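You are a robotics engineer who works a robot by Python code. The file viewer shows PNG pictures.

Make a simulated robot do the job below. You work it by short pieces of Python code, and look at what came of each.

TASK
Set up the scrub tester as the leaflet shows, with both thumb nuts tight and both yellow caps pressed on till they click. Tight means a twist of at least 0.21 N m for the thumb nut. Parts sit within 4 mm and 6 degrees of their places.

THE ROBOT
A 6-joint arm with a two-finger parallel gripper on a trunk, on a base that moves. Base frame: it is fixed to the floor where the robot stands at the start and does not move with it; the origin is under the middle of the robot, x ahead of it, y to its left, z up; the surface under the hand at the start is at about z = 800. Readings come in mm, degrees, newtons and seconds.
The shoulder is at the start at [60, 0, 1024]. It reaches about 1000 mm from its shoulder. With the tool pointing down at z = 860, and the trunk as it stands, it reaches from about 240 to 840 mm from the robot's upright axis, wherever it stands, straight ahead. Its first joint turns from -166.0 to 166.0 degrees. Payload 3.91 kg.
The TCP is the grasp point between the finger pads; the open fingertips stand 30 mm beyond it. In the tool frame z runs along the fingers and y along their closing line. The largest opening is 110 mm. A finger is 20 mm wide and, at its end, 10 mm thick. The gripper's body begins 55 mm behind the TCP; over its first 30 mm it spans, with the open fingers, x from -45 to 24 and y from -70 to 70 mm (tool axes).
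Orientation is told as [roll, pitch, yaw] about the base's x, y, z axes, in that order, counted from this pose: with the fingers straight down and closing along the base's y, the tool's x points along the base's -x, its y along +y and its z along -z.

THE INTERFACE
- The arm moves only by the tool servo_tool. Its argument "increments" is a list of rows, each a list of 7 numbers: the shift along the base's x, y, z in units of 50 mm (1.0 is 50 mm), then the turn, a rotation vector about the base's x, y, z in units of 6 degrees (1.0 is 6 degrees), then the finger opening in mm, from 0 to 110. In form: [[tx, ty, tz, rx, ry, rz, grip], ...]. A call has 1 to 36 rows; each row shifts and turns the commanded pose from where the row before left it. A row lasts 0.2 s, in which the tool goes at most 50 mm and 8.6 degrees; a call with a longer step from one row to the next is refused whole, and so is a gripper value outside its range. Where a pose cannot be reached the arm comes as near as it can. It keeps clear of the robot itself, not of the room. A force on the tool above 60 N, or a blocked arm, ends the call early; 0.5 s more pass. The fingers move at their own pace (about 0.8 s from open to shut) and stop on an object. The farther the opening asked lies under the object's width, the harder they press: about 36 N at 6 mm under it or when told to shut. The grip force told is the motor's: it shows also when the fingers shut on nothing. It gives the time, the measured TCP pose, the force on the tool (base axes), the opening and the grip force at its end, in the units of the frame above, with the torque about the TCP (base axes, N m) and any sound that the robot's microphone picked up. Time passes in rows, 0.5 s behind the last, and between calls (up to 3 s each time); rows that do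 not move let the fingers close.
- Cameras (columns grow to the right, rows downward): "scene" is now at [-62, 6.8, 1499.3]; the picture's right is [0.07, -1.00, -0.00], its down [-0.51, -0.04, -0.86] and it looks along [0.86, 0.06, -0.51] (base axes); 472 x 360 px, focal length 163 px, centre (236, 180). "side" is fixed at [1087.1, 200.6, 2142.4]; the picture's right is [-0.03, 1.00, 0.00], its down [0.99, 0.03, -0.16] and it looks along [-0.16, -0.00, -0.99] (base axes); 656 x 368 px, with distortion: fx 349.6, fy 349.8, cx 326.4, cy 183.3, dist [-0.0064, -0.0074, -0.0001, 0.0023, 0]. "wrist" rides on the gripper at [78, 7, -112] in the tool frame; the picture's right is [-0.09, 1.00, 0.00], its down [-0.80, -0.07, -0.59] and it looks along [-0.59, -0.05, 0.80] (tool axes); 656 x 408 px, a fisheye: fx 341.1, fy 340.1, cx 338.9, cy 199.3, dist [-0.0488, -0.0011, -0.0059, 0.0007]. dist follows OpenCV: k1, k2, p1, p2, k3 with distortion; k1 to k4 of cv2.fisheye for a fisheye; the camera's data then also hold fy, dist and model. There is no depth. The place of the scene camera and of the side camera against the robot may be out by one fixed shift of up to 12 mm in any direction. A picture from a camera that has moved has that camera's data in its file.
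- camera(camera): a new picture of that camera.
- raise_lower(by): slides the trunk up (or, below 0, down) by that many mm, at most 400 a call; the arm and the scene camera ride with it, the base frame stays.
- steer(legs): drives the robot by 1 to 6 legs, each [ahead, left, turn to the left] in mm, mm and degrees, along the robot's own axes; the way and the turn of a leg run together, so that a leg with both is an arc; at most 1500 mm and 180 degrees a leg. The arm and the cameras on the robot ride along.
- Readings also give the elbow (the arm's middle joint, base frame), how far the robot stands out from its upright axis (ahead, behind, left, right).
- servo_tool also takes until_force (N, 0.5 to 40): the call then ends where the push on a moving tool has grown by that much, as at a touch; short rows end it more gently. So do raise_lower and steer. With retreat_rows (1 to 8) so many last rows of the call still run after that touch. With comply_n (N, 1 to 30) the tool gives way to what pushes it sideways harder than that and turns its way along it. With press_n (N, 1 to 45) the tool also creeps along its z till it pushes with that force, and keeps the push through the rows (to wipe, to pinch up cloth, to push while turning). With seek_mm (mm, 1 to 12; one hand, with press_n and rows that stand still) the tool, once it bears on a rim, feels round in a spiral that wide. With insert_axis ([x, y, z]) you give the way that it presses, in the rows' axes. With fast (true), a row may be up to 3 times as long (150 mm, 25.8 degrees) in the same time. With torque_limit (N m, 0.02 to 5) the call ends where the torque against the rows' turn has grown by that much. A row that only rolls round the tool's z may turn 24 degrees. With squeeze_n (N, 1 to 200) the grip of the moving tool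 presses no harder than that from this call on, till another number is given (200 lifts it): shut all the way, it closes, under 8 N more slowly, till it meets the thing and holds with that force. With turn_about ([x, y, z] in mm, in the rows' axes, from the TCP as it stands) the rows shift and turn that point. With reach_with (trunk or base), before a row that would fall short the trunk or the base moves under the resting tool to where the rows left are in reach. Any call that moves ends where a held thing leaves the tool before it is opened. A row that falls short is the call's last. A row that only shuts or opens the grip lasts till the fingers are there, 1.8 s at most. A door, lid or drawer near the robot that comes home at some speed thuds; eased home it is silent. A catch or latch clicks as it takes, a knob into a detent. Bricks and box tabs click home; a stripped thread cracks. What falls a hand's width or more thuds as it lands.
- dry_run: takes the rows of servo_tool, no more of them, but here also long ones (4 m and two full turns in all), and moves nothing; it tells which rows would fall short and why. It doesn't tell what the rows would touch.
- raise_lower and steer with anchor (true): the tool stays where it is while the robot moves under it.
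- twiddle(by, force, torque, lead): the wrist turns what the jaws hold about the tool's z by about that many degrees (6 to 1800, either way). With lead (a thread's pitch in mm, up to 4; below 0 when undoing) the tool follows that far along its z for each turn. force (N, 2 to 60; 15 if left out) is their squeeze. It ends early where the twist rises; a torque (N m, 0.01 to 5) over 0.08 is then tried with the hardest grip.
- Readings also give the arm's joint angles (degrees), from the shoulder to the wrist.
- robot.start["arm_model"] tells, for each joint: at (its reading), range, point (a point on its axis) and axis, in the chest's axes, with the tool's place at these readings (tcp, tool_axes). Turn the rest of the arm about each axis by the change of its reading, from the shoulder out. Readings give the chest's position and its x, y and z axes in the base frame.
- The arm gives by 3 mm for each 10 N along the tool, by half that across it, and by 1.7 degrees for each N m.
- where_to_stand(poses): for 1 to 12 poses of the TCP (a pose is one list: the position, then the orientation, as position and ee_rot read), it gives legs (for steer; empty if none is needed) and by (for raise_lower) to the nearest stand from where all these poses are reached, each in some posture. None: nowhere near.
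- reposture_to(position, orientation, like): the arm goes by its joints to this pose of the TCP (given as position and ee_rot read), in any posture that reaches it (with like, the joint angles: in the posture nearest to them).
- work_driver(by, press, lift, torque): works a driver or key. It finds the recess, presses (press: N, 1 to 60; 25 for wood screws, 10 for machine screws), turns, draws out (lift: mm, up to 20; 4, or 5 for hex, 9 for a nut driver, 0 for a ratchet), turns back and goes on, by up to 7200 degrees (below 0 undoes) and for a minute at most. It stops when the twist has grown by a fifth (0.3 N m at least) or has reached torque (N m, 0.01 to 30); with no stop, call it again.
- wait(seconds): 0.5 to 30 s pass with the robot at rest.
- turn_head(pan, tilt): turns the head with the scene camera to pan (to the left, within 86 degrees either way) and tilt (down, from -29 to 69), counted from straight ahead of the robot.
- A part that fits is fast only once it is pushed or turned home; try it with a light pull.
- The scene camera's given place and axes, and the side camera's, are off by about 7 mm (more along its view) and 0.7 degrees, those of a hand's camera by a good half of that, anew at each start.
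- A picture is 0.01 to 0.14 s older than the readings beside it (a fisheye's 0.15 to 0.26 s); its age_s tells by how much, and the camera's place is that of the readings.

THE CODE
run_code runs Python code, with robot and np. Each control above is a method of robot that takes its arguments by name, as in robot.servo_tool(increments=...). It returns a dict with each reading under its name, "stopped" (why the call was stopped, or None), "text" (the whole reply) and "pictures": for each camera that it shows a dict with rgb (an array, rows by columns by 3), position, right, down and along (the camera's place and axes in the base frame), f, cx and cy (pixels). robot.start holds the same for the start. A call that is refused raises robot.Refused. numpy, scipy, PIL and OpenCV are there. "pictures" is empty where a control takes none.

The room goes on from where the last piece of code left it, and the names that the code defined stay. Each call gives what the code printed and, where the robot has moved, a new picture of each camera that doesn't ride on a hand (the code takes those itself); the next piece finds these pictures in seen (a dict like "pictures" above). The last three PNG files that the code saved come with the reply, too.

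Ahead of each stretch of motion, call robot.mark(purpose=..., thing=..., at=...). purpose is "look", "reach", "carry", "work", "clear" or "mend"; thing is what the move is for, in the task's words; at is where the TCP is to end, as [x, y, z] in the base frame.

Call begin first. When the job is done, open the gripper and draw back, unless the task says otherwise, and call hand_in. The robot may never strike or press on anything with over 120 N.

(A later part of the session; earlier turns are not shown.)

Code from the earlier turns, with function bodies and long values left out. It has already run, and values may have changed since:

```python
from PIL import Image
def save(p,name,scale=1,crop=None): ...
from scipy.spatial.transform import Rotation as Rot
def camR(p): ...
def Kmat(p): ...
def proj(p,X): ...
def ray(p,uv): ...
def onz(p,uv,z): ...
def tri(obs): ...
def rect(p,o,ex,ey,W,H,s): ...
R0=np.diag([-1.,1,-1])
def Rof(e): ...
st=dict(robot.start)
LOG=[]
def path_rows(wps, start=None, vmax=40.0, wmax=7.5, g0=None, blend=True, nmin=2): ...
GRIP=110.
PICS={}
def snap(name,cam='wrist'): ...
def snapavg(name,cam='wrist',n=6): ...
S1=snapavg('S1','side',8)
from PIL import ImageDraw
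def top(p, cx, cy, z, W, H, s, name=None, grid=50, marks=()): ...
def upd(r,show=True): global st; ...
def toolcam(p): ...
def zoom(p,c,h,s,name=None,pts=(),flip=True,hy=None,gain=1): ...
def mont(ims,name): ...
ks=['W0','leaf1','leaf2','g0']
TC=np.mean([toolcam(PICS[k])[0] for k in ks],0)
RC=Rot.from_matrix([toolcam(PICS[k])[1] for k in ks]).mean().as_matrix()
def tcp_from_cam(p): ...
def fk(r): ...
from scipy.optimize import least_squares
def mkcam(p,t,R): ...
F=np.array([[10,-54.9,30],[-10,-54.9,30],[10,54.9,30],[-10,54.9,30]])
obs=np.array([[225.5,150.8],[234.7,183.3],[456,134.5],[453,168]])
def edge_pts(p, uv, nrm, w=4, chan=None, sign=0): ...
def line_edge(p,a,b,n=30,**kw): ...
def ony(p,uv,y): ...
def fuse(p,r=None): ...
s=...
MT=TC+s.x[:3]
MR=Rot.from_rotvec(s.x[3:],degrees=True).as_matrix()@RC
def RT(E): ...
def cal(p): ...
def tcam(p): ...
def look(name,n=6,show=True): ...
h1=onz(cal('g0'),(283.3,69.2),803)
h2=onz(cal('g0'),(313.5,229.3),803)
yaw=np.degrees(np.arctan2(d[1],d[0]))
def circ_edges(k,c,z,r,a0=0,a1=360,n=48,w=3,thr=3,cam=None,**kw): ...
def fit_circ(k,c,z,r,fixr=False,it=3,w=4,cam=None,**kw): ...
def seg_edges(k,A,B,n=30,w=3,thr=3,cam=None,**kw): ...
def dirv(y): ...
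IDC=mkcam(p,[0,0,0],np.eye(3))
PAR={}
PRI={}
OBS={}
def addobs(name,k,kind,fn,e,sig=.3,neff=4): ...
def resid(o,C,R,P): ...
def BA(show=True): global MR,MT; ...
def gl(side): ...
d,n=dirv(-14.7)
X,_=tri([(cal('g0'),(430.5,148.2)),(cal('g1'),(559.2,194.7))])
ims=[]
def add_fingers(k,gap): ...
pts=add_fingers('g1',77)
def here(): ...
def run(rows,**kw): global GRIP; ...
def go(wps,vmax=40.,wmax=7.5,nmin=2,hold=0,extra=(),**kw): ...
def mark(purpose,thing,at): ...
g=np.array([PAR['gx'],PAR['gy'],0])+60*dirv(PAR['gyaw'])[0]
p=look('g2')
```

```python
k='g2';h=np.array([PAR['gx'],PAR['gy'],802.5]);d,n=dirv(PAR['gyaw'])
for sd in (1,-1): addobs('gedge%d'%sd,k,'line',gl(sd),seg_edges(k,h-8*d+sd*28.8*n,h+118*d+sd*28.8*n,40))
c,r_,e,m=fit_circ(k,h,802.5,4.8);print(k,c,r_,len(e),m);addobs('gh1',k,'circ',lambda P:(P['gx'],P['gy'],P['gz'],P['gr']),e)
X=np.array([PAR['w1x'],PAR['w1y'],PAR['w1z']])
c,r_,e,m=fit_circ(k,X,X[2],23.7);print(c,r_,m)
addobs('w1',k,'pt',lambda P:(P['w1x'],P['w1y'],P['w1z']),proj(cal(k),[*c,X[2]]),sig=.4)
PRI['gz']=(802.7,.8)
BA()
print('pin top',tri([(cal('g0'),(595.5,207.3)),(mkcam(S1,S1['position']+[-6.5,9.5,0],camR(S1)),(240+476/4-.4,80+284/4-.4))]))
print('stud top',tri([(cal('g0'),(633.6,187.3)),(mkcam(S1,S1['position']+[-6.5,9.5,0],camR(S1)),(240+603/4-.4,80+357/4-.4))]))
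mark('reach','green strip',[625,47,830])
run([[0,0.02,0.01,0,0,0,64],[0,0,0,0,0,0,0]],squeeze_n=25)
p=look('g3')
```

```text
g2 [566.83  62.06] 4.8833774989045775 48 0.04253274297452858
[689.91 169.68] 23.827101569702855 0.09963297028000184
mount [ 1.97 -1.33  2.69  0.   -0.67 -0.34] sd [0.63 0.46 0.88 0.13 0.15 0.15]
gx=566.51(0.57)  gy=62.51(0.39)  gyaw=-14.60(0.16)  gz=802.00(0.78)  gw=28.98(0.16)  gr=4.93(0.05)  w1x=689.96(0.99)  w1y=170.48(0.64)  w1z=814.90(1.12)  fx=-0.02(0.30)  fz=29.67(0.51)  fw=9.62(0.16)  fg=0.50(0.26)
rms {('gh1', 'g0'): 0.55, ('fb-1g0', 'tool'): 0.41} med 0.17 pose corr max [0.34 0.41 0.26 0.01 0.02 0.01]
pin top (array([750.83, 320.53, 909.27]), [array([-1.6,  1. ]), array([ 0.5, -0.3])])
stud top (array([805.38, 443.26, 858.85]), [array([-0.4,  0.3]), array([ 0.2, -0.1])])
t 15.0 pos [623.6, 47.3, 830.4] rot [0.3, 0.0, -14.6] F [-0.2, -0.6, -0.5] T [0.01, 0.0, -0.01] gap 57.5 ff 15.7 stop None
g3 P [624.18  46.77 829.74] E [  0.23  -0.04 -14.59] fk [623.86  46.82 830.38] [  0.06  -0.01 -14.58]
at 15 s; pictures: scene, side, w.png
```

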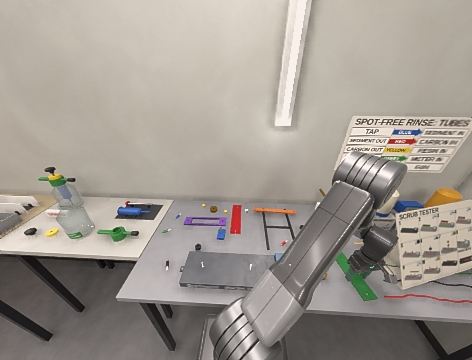

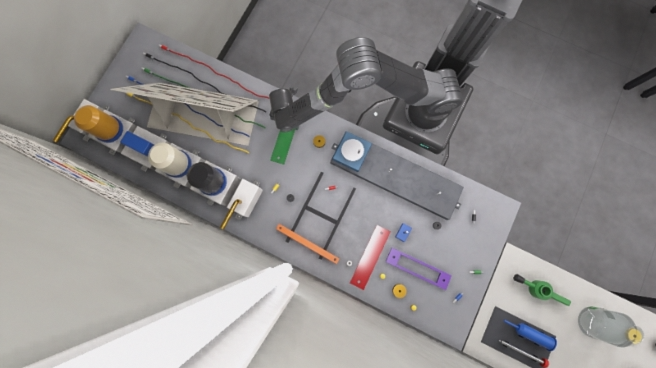

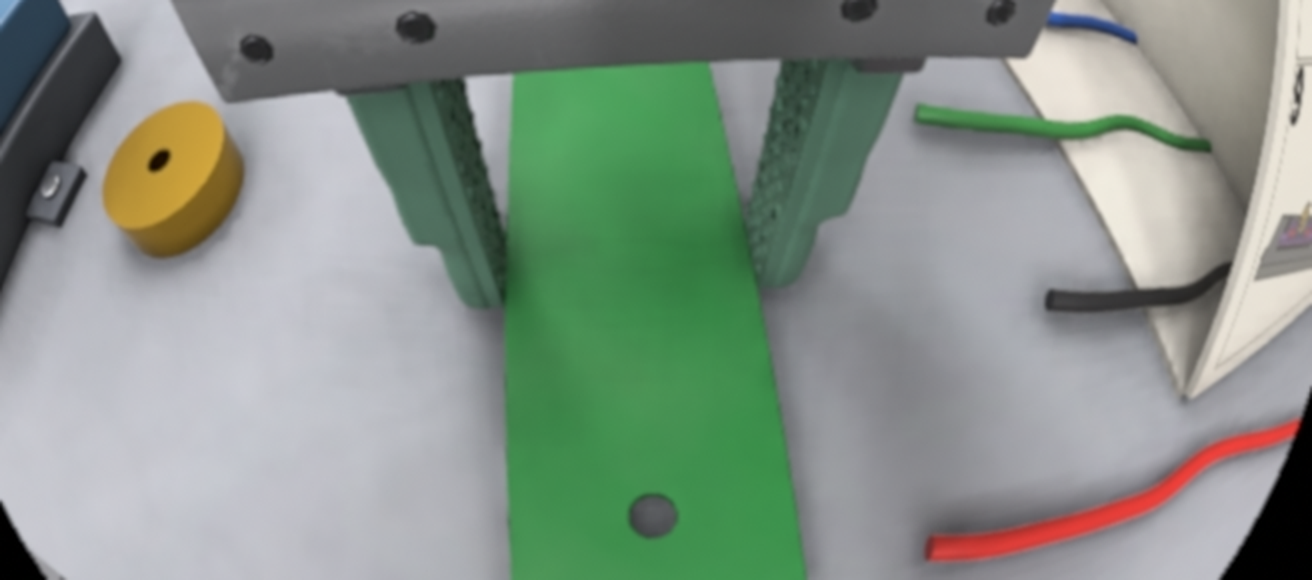

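```python
def camat(P,E):
    R=RT(E);return mkcam(PICS['g0'],np.array(P)+R@MT,R@MR)
pts=np.array([[807,443,858],[807,443,828],[891,624,858],[891,624,828],[751,320,909],[751,320,865]])
for P,E in [([745,290,970],[0,0,25]),([770,330,970],[0,0,15]),([790,360,970],[0,0,15]),([810,370,970],[0,0,30]),([830,400,970],[0,0,20]),([850,420,970],[0,0,30]),([860,420,965],[0,0,20]),([870,440,970],[0,0,40])]:
    print(P,E,np.round(proj(camat(P,E),pts)).tolist())
```

```text
[745, 290, 970] [0, 0, 25] [[473.0, 220.0], [464.0, 200.0], [536.0, 298.0], [529.0, 281.0], [386.0, 155.0], [378.0, 124.0]]
[770, 330, 970] [0, 0, 15] [[469.0, 169.0], [459.0, 151.0], [564.0, 256.0], [555.0, 239.0], [328.0, 95.0], [330.0, 73.0]]
[790, 360, 970] [0, 0, 15] [[444.0, 141.0], [435.0, 124.0], [557.0, 242.0], [547.0, 224.0], [277.0, 52.0], [289.0, 38.0]]
[810, 370, 970] [0, 0, 30] [[431.0, 137.0], [422.0, 120.0], [514.0, 267.0], [506.0, 248.0], [299.0, -4.0], [307.0, -7.0]]
[830, 400, 970] [0, 0, 20] [[410.0, 85.0], [402.0, 74.0], [538.0, 224.0], [527.0, 205.0], [226.0, -37.0], [248.0, -34.0]]
[850, 420, 970] [0, 0, 30] [[399.0, 60.0], [393.0, 51.0], [510.0, 229.0], [500.0, 210.0], [242.0, -97.0], [260.0, -83.0]]
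[860, 420, 965] [0, 0, 20] [[397.0, 38.0], [391.0, 31.0], [542.0, 200.0], [530.0, 181.0], [201.0, -89.0], [228.0, -78.0]]
[870, 440, 970] [0, 0, 40] [[401.0, 31.0], [394.0, 25.0], [485.0, 230.0], [476.0, 210.0], [281.0, -149.0], [292.0, -128.0]]
at 15 s; pictures: none, as the robot has not moved
```

```python
mark('carry','green strip',[832,497,862])
go([([625,48,875],[0,0,-14],0),([690,150,965],[0,0,-2],0),([815,365,970],[0,0,15],0)],vmax=36)
p=look('g4')
mont([zoom(p,proj(cal(p),[807,443,843]),30,10),zoom(p,proj(cal(p),[891,624,843]),30,10)],'z.png')
```

```text
t 18.8 pos [814.7, 365.2, 971.3] rot [-0.3, 0.1, 14.9] F [-0.4, -0.1, -0.5] T [0.02, 0.0, 0.02] gap 57.4 ff 20.8 stop None
g4 P [814.9  364.8  971.24] E [-0.26  0.07 14.83] fk [813.85 366.34 971.32] [-0.26  0.09 14.82]
at 19 s; pictures: scene, side, w.png, z.png
```

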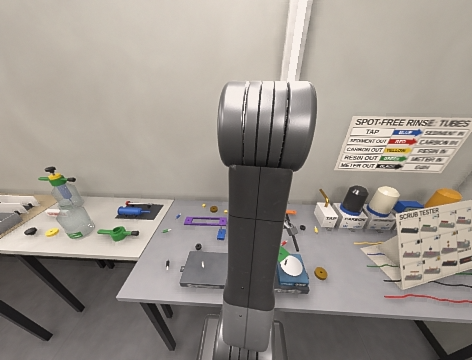

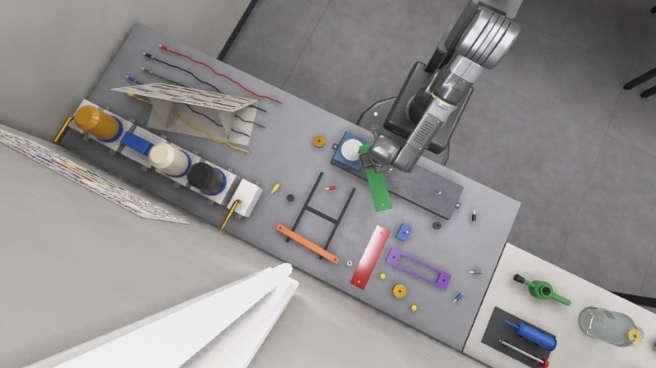

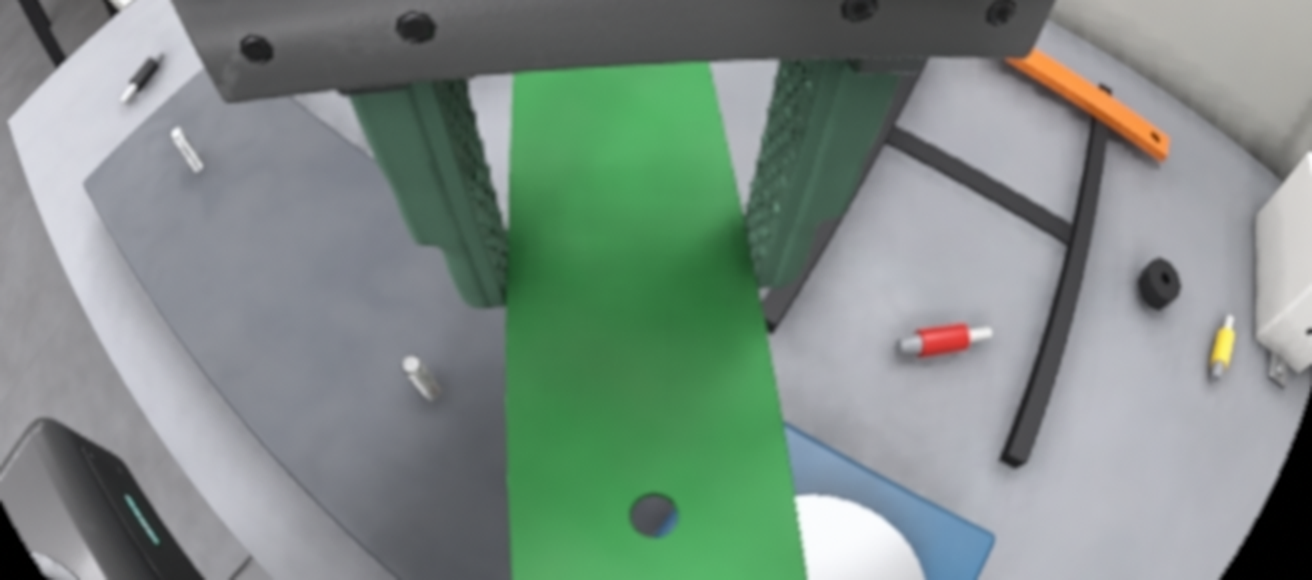

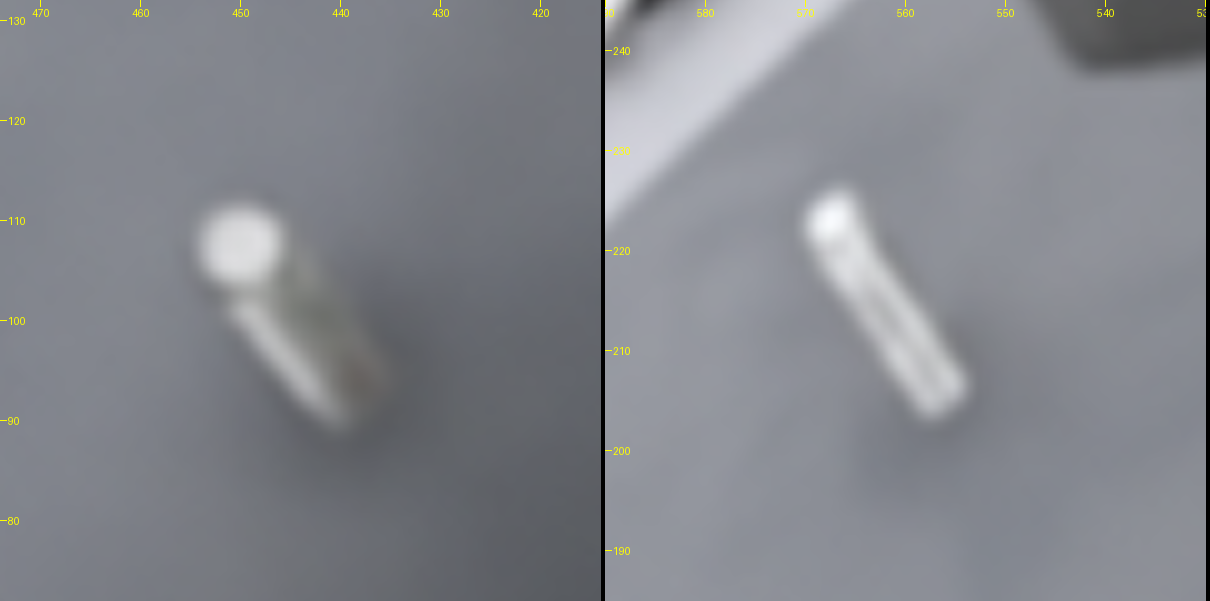

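```python
print(tri([(cal('g0'),(633.8,187.3)),(cal('g4'),(450.1,107.6))]),tri([(cal('g0'),(623,175)),(cal('g4'),(439.8,93.8))]))
for z in (855,858,861):
    a,b=onz(cal('g4'),[(450.1,107.6),(567.5,223.2)],z);print(z,a,b,np.linalg.norm(b-a),np.degrees(np.arctan2(*(b-a)[[1,0]])))
c1,*_=fit_circ('g0',[566.5,62.5],802.5,4.9,fixr=True);c2,*_=fit_circ('g0',[760,12],802.5,4.9,fixr=True,chan=[0,1,0],sign=1);print(c1,c2,np.linalg.norm(c1-c2))
def topr(p,o,yaw,z,x0,x1,y0,y1,s,name=None,grid=20,marks=(),gain=1):
    # view in a local frame (origin o, x along yaw): up=+x, left=+y
    d,n=dirv(yaw);o=np.array([o[0],o[1],z])
    im=rect(p,o+x1*d+y1*n,-n,-d,y1-y0,x1-x0,s)
    if gain!=1: im=(255*(im/255.)**(1/gain)).astype(np.uint8)
    I=Image.fromarray(im);D=ImageDraw.Draw(I)
    xs=np.arange(np.ceil(x0/grid)*grid,x1,grid);ys=np.arange(np.ceil(y0/grid)*grid,y1,grid)
    for x in xs:
        D.text((2,(x1-x)*s-5),'%d'%x,fill=(255,255,0))
        for y in ys:
            a,b=(y1-y)*s,(x1-x)*s;D.line([a-2,b,a+2,b],fill=(0,255,255));D.line([a,b-2,a,b+2],fill=(0,255,255))
    for y in ys:D.text(((y1-y)*s-8,2),'%d'%y,fill=(255,255,0))
    for x,y,rr in marks:
        a,b=(y1-y)*s,(x1-x)*s;D.ellipse([a-rr*s,b-rr*s,a+rr*s,b+rr*s],outline=(255,0,255))
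    if name:I.save(name)
    return I
mont([topr(cal(k),[807,445],65,825,-220,320,-110,110,2.2,gain=1.3) for k in ('g0','g4')],'z.png')
```

```text
(array([804.36, 442.83, 859.96]), [array([-0.3,  0.3]), array([ 0.7, -0.3])]) (array([803.93, 442.41, 831.67]), [array([-0.2,  0.2]), array([ 0.5, -0.2])])
855 [806.29 444.43 855.  ] [891.65 629.   855.  ] 203.35262805990308 65.18085421896174
858 [805.35 443.17 858.  ] [889.58 625.29 858.  ] 200.6535193637578 65.18085421896174
861 [804.41 441.92 861.  ] [887.51 621.59 861.  ] 197.95441066761228 65.18085421896173
[566.1   62.33] [759.91  11.91] 200.2604369971715
at 19 s; pictures: z.png
```

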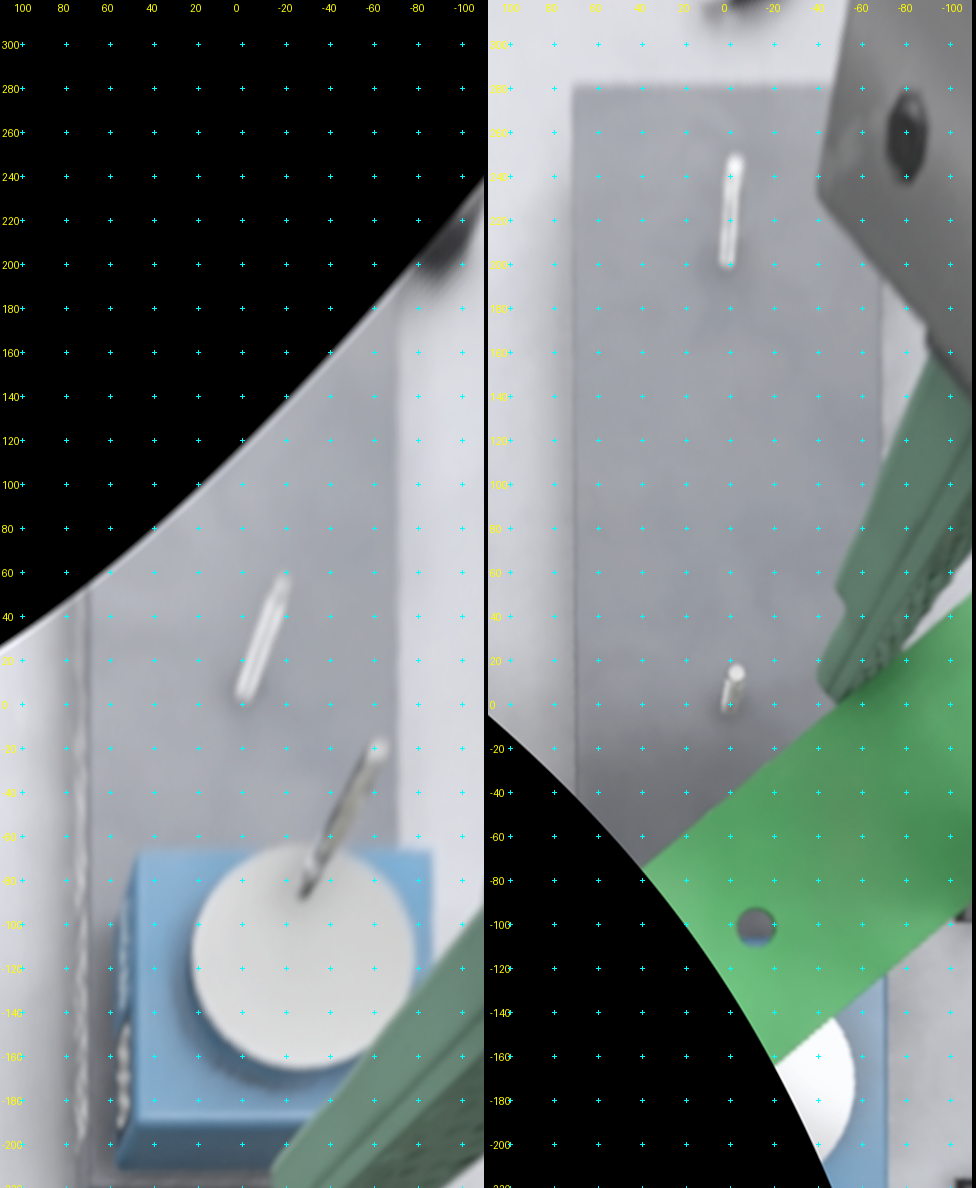

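```python
PAR.update(tx=804.7,ty=442.8,tyaw=65.15,tL=200,tsz=859,tpz=830,tw=68,gL=200);PRI.update(tL=(200,.5),gL=(200,.5))
def TP(P,a,b=0,z=0):
    d,n=dirv(P['tyaw']);return np.array([P['tx'],P['ty'],z])+a*d+b*n
addobs('s1t','g0','pt',lambda P:TP(P,0,0,P['tsz']),(633.8,187.3),sig=.8)
addobs('s1t','g4','pt',lambda P:TP(P,0,0,P['tsz']),(450.1,107.6),sig=.3)
addobs('s2t','g4','pt',lambda P:TP(P,P['tL'],0,P['tsz']),(567.5,223.2),sig=.4)
addobs('s1b','g0','pt',lambda P:TP(P,0,0,P['tpz']),(623,175),sig=1)
addobs('s1b','g4','pt',lambda P:TP(P,0,0,P['tpz']),(439.8,93.8),sig=1.2)
addobs('s2b','g4','pt',lambda P:TP(P,P['tL'],0,P['tpz']),(556.3,205.8),sig=.8)
addobs('gh2','g0','pt',lambda P:np.array([P['gx'],P['gy'],P['gz']])+P['gL']*dirv(P['gyaw'])[0],proj(cal('g0'),[*c2,802.5]),sig=.5)
def pl(sd): return lambda P:(TP(P,0,sd*P['tw'],P['tpz']),dirv(P['tyaw'])[0])
def plate_edge(k,sd,a,b,**kw):
    e=seg_edges(k,TP(PAR,a,sd*PAR['tw'],PAR['tpz']),TP(PAR,b,sd*PAR['tw'],PAR['tpz']),40,**kw)
    addobs('pl%d_%d'%(sd,a),k,'line',pl(sd),e,sig=.5);return e
for a in [('g4',1,-20,265),('g4',-1,125,165),('g0',-1,-40,160)]: print(len(plate_edge(*a)))
BA()
def inhand(k,W,x0=66,x1=-60,z=27.5,gap=(-40,18),hole=(60,0),hr=4.9,**kw):
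    q=tcam(k);E=[]
    for sd in (1,-1):
        E.append(np.r_[seg_edges(k,[x0,sd*W/2,z],[gap[1],sd*W/2,z],30,cam=q,w=4,**kw),seg_edges(k,[gap[0],sd*W/2,z],[x1,sd*W/2,z],20,cam=q,w=4,**kw)])
    def f(x):
        t=np.array([1,np.radians(x[2]),np.radians(x[3])]);o=[]
        for sd,e in zip((1,-1),E):
            nn=np.cross(np.array([0,x[0]+sd*W/2,x[1]])-MT,t);o.append(ray(q,e)@nn/np.linalg.norm(nn)*341)
        return np.concatenate(o)
    s=least_squares(f,[0,z,0,0],loss='cauchy',f_scale=.3)
    print('in hand: y,z,dy/dx(deg),dz/dx(deg)',s.x,'res',np.median(abs(s.fun)),[len(e) for e in E])
    if hole is None: return s.x
    zh=s.x[1]+hole[0]*np.radians(s.x[3]);c,r,e,m=fit_circ(k,hole,zh,hr,cam=q,**kw);print('hole',c,zh,r,m)
    return s.x,np.r_[c,zh]
ih,hh=inhand('g3',58,gap=(-22,16),chan=[-.5,1,-.5]);ih,hh=inhand('g4',58,gap=(-22,16),chan=[-.5,1,-.5])
```

```text
40
40
40
mount [ 1.92 -1.04  2.98  0.06 -0.72 -0.25] sd [0.58 0.39 0.83 0.12 0.13 0.11]
gx=566.65(0.55)  gy=62.48(0.37)  gyaw=-14.70(0.12)  gz=802.08(0.75)  gw=28.93(0.14)  gr=4.92(0.05)  w1x=690.16(0.93)  w1y=170.15(0.58)  w1z=814.75(1.11)  fx=-0.04(0.30)  fz=29.69(0.50)  fw=9.60(0.16)  fg=0.45(0.24)  tx=805.35(0.85)  ty=442.94(0.65)  tyaw=65.18(0.15)  tL=199.91(0.48)  tsz=858.72(1.54)  tpz=828.92(1.72)  tw=69.49(0.40)  gL=200.05(0.46)
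rms {('gh1', 'g0'): 0.55, ('ff1g0', 'tool'): 0.44, ('fb-1g0', 'tool'): 0.41, ('s1b', 'g0'): 0.45} med 0.16 pose corr max [0.41 0.49 0.32 0.01 0.01 0.01]
in hand: y,z,dy/dx(deg),dz/dx(deg) [ 0.04 28.66  0.04  0.12] res 0.06791736863067246 [50, 50]
hole [60.33  0.12] 28.78892665262401 4.686375263590298 0.03762266592782204
in hand: y,z,dy/dx(deg),dz/dx(deg) [-0.09 28.64  0.03 -0.19] res 0.07808917110216038 [50, 50]
hole [60.36 -0.09] 28.447760998161392 4.631456759275466 0.04314518676108481
at 19 s; pictures: none, as the robot has not moved
```

```python
t=TP(PAR,60.4,0,894);print(t)
go([(t+[0,-4,22],[0,0,PAR['tyaw']-1],0),(t,[0,0,PAR['tyaw']],0)],vmax=25)
p=look('g5')
zoom(p,(329,33),25,12,'z.png',proj(cal(p),TP(PAR,0,0,PAR['tsz'])))
```

```text
[830.7  497.76 894.  ]
t 21.2 pos [831.8, 497.8, 893.2] rot [0.3, 0.1, 65.2] F [-0.1, 0.5, 0.0] T [-0.02, -0.02, -0.01] gap 57.4 ff 21.0 stop None
g5 P [831.44 498.56 893.39] E [ 0.33  0.12 65.2 ] fk [830.4  499.59 893.16] [ 0.24  0.25 65.29]
at 21 s; pictures: scene, side, w.png, z.png
```

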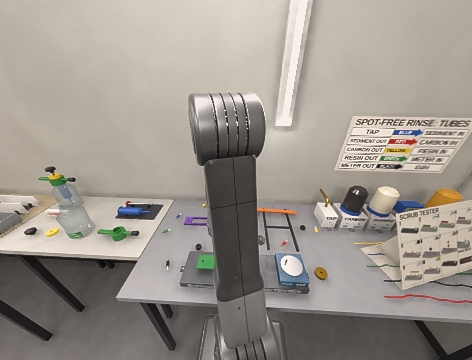

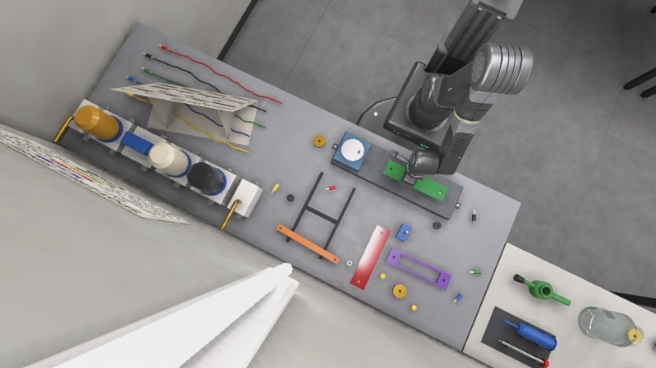

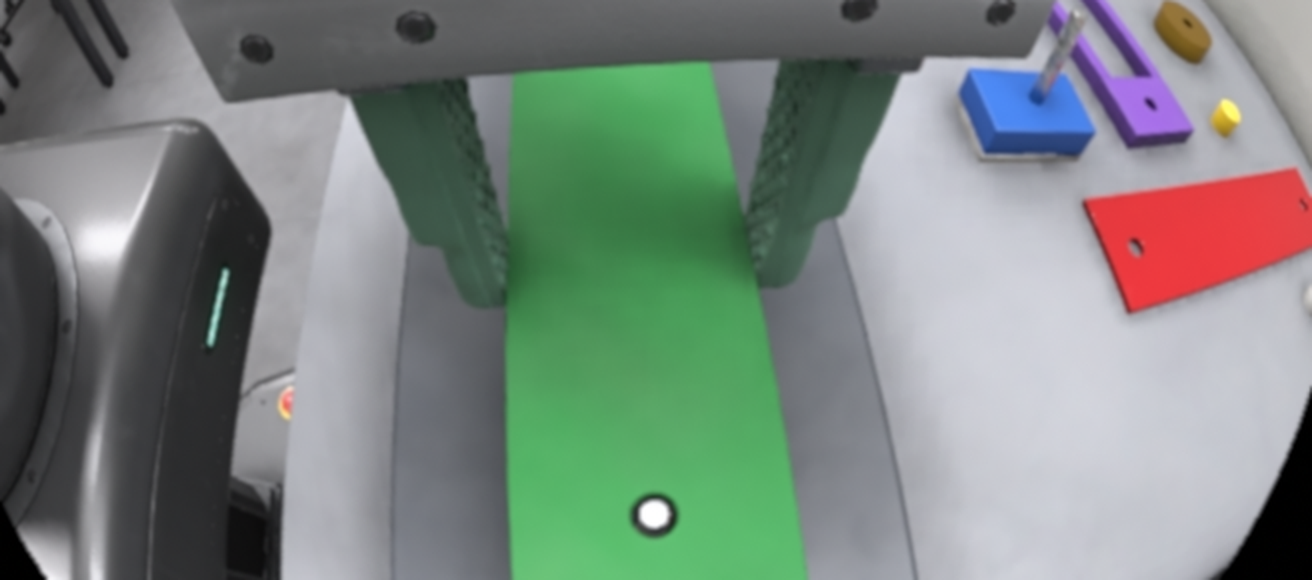

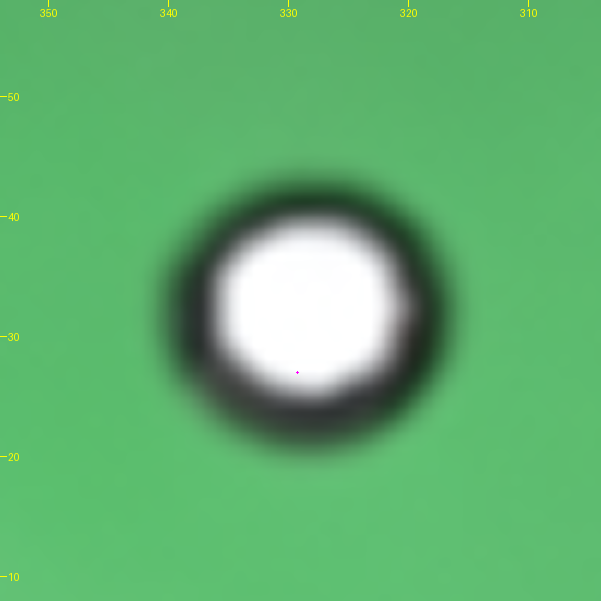

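```python
def blob(k,uv,rad=9,bright=True):
    im=PICS[k]['rgb'].astype(float);g=im.min(2) if bright else -im.max(2)
    for i in range(3):
        Y,X=np.mgrid[:g.shape[0],:g.shape[1]];m=np.hypot(X-uv[0],Y-uv[1])<rad
        lo,hi=np.percentile(g[m],10),np.percentile(g[m],97);wv=np.clip((g-(lo+.4*(hi-lo)))/(.3*(hi-lo)),0,1)*m
        uv=np.array([(wv*X).sum(),(wv*Y).sum()])/wv.sum()
    return uv
uv=blob('g5',(328.6,32.5),10);print(uv)
addobs('s1t','g5','pt',lambda P:TP(P,0,0,P['tsz']),uv,sig=.3)
for sd in (1,-1): print(len(plate_edge('g5',sd,-8,100,w=4)))
BA(['t'])
def totool(k,X):
    p=PICS[k];return (np.array(X)-p.get('Pb',p['P']))@RT(p.get('Eb',p['E']))
ih,hh=inhand('g5',58,gap=(-22,16),chan=[-.5,1,-.5])
print(totool('g5',TP(PAR,0,0,PAR['tsz'])),totool('g5',TP(PAR,200,0,PAR['tsz'])),here())
print(onz(tcam('g5'),uv,34.5))
for sd in (1,-1):
    X=onz(cal('g5'),OBS[('pl%d_-8'%sd,'g5')][5],PAR['tpz']);T=totool('g5',X);print(np.polyfit(T[:,0],T[:,1],1)*[57.3,1])
```

```text
[328.33  32.38]
40
38
mount [ 1.85 -0.29  2.53  0.35 -0.56 -0.2 ] sd [0.55 0.34 0.79 0.09 0.12 0.1 ]
tx=806.86(0.53)  ty=444.63(0.52)  tyaw=65.10(0.14)  tL=200.36(0.51)  tsz=854.65(1.31)  tpz=824.06(1.39)  tw=70.20(0.38)
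rms {('gh1', 'g0'): 0.58, ('fb-1g0', 'tool'): 0.47, ('s1b', 'g0'): 0.77, ('pl1_-20', 'g4'): 0.4, ('pl-1_-8', 'g5'): 0.85} med 0.22 pose corr max [0.78 0.67 0.56 0.02 0.01 0.02]
in hand: y,z,dy/dx(deg),dz/dx(deg) [-0.12 27.74  0.07 -0.21] res 0.07630452407217521 [50, 50]
hole [60.71 -0.01] 27.52444201923477 4.483387861565479 0.037766377146828845
[58.62 -0.62 39.42] [-141.38   -0.94   38.99] (array([831.12, 498.09, 893.95]), array([ 0.33,  0.12, 65.2 ]))
[59.29 -0.42 34.5 ]
[ 0.22 69.18]
[  0.26 -71.05]
at 21 s; pictures: none, as the robot has not moved
```

```python
t=TP(PAR,60.5,0,888.5);yw=PAR['tyaw']
go([(t,[0,0,yw],0),(t-[0,0,11],[0,0,yw],0)],vmax=4,until_force=4)
p=look('g6')
ih,hh=inhand('g6',58,gap=(-22,16),chan=[-.5,1,-.5])
uv=blob('g6',(328.6,35),11);print(uv,onz(cal('g6'),uv,PAR['tsz']),onz(tcam('g6'),uv,p['P'][2]-PAR['tsz']))
zoom(p,(329,33),25,12,'z.png')
```

```text
t 22.5 pos [833.3, 500.7, 888.3] rot [0.0, 0.0, 65.2] F [-0.5, 0.4, -1.7] T [-0.03, 0.04, 0.01] gap 57.4 ff 22.0 stop stopped in row 4: the force on the tool changed by as much as was asked; the commanded pose now lies on the row's line, as far along as the tool got
   > stopped in row 4: the force on the tool changed by as much as was asked; the commanded pose now lies on the row's line, as far along as the tool got
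g6 P [833.01 500.41 888.48] E [ 0.03  0.02 65.23] fk [831.7  500.66 888.63] [ 0.07  0.09 65.22]
in hand: y,z,dy/dx(deg),dz/dx(deg) [-0.12 27.65  0.09 -0.48] res 0.08139079359339196 [50, 50]
hole [60.72  0.12] 27.15405981978396 4.591350139332777 0.04167285723967051
[331.57  28.93] [806.52 445.65 854.65] [60.8   1.09 33.83]
at 22 s; pictures: scene, side, w.png, z.png
```

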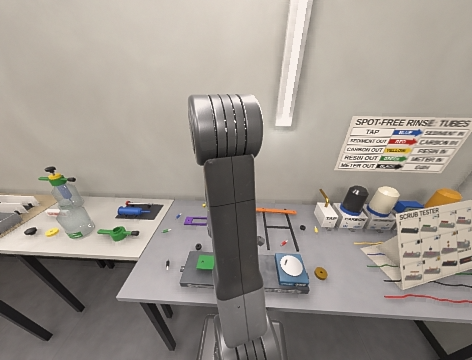

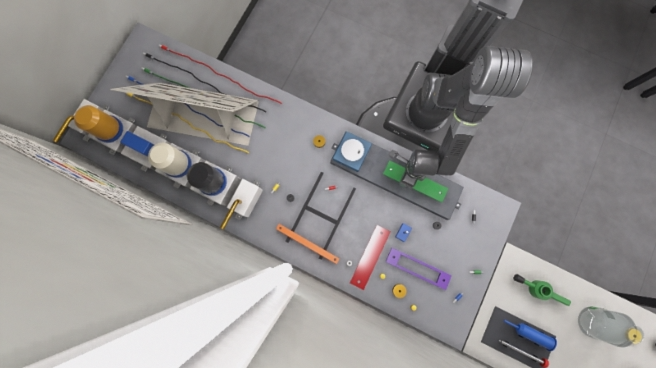

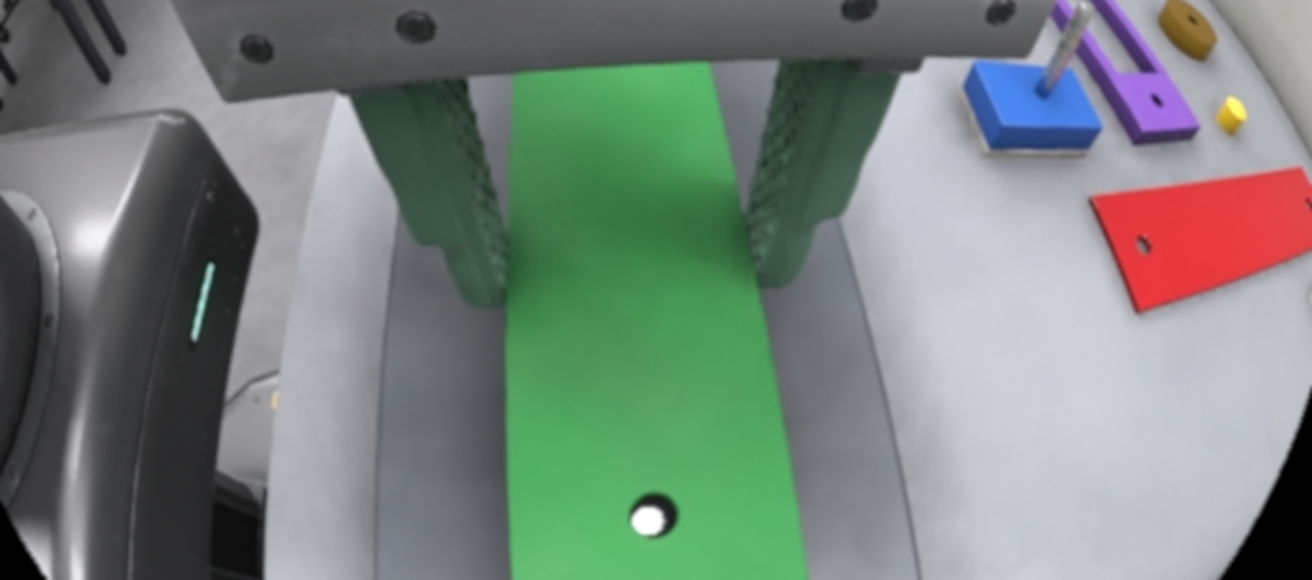

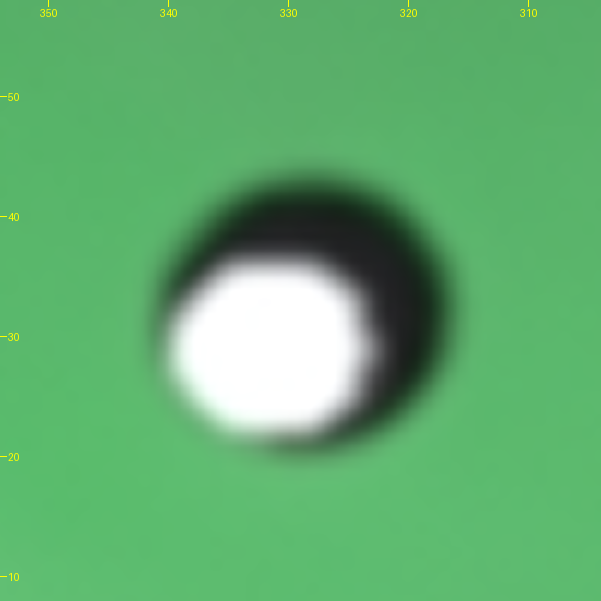

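```python
def plate_rel(k,a=-8,b=95,pz=None):
    out=[]
    for sd in (1,-1):
        z=pz or PAR['tpz']
        e=seg_edges(k,TP(PAR,a,sd*PAR['tw'],PAR['tpz']),TP(PAR,b,sd*PAR['tw'],PAR['tpz']),40,w=6,chan=[.33,.33,.33],sign=-sd)
        T=totool(k,onz(cal(k),e,z));c=np.polyfit(T[:,0],T[:,1],1);out.append(c*[57.3,1]);print(sd,len(e),out[-1],np.std(T[:,1]-np.polyval(c,T[:,0])))
    return np.mean(out,0)
print(plate_rel('g5'),plate_rel('g6'))
S=snapavg('Sx','side',6)
mont([topr(cal('g6'),TP(PAR,0),PAR['tyaw'],PAR['tpz'],-20,120,-90,90,4),zoom(S,(410,180),45,7,flip=False)],'z.png')
```

```text
1 40 [ 0.23 69.03] 0.09225192387693523
-1 40 [  0.5  -71.21] 0.7657096220398287
1 40 [ 0.26 71.69] 0.08129627425531785
-1 40 [  0.37 -70.16] 0.542659684993093
[ 0.37 -1.09] [0.31 0.76]
at 22 s; pictures: z.png
```

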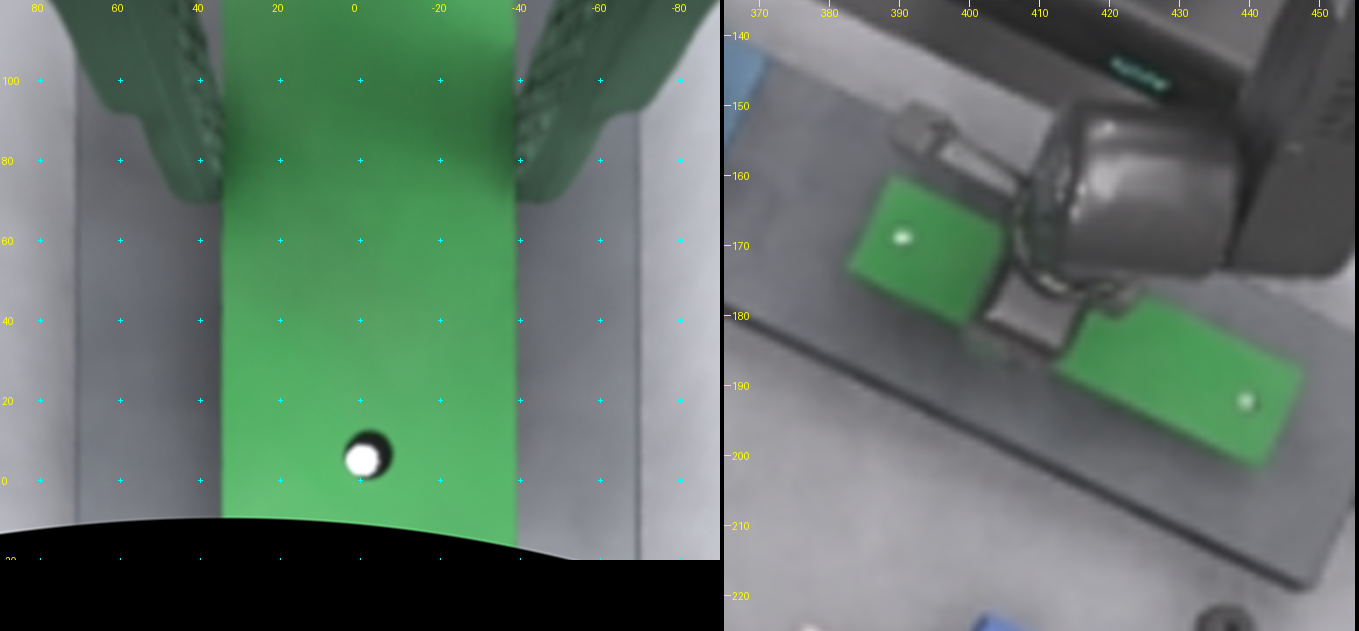

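```python
def trow(dt=(0,0,0),dyaw=0,g=None,dz=0):
    v=RT(st['ee_rot'])@np.array(dt,float)+[0,0,dz]
    return [*(v/50),0,0,dyaw/6,GRIP if g is None else g]
def down(mm,step,g=None):
    n=int(np.ceil(abs(mm)/step));return [[0,0,-mm/n/50,0,0,0,GRIP if g is None else g]]*n
run([trow((.7,.85,0),-.2)]+down(9,1.5),until_force=7)
p=look('g7')
ih,hh=inhand('g7',58,gap=(-22,16),chan=[-.5,1,-.5]);print(plate_rel('g7'))
S=snapavg('Sx','side',6)
mont([zoom(p,(329,33),25,12),zoom(S,(410,180),45,7,flip=False)],'z.png')
```

```text
t 24.2 pos [831.6, 499.1, 879.9] rot [0.0, 0.0, 65.2] F [0.9, -0.4, -0.3] T [0.02, 0.02, -0.01] gap 57.4 ff 21.4 stop None
g7 P [831.25 499.64 880.1 ] E [ 0.03 -0.   65.16] fk [830.73 500.28 880.07] [-0.02  0.05 65.22]
in hand: y,z,dy/dx(deg),dz/dx(deg) [-0.11 27.57  0.08 -0.37] res 0.07521735168247143 [50, 50]
hole [60.63 -0.07] 27.17612616584394 4.754660392284556 0.09587238972355694
1 40 [ 0.21 71.01] 0.08770353151812792
-1 40 [  0.52 -70.62] 0.6788122485518362
[0.37 0.19]
at 24 s; pictures: scene, side, w.png, z.png
```

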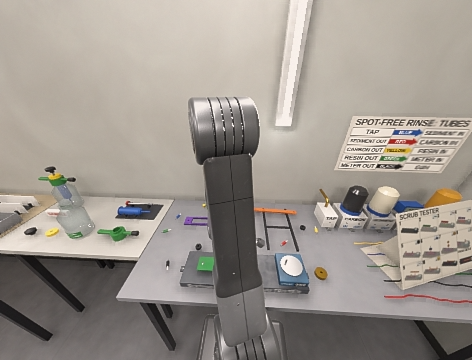

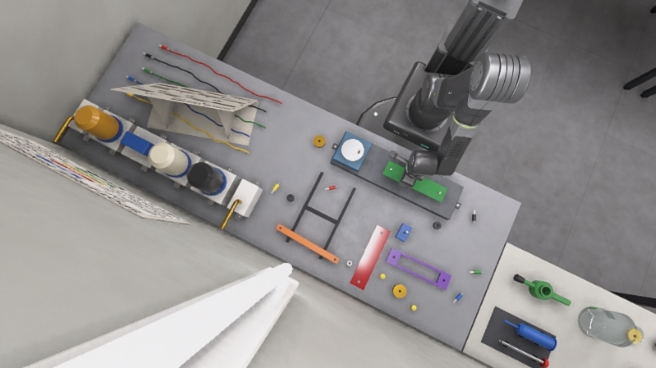

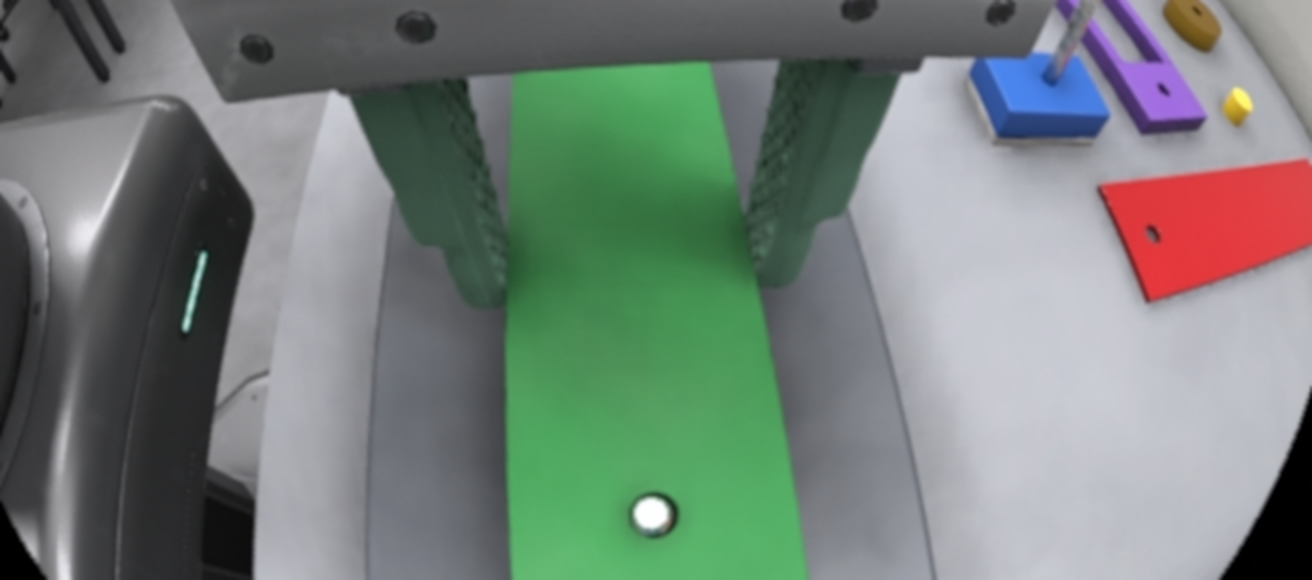

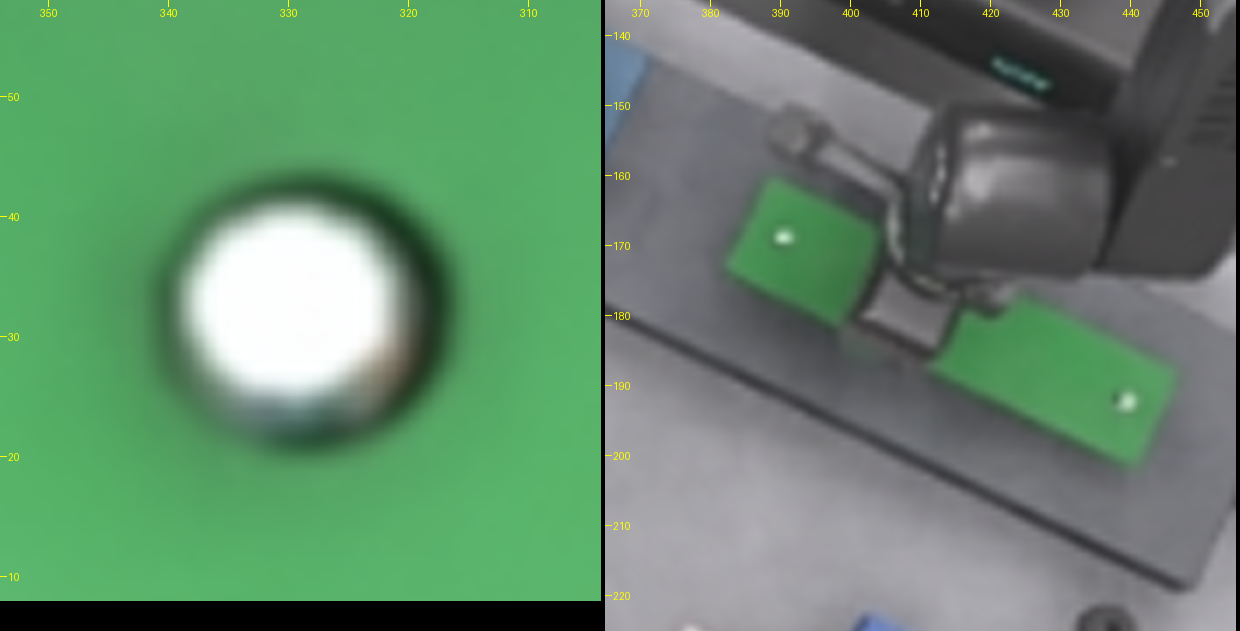

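```python
run(down(18,4.5)+down(12,1.2),until_force=6)
p=look('g8')
ih,hh=inhand('g8',58,gap=(-22,16),chan=[-.5,1,-.5]);print(plate_rel('g8',b=80))
S=snapavg('Sx','side',6)
mont([zoom(p,(329,35),25,12),zoom(S,(410,180),45,7,flip=False)],'z.png')
```

```text
t 26.4 pos [831.5, 498.8, 859.5] rot [0.0, -0.1, 65.1] F [-1.0, -0.2, 1.3] T [-0.02, 0.0, 0.01] gap 57.4 ff 20.7 stop stopped in row 8: the force on the tool changed by as much as was asked; the commanded pose now lies on the row's line, as far along as the tool got
   > stopped in row 8: the force on the tool changed by as much as was asked; the commanded pose now lies on the row's line, as far along as the tool got
g8 P [831.99 499.26 859.99] E [ 0.01 -0.11 65.08] fk [831.16 499.9  859.99] [ 0.03 -0.09 65.05]
in hand: y,z,dy/dx(deg),dz/dx(deg) [-0.1  27.72  0.06 -0.24] res 0.06218872289761639 [50, 50]
hole [60.26  0.14] 27.47079642656865 5.04917314645662 0.116308355147833
1 40 [ 0.13 71.9 ] 0.062492872144660476
-1 40 [ -0.03 -70.49] 0.052282167152989716
[0.05 0.7 ]
at 26 s; pictures: scene, side, w.png, z.png
```

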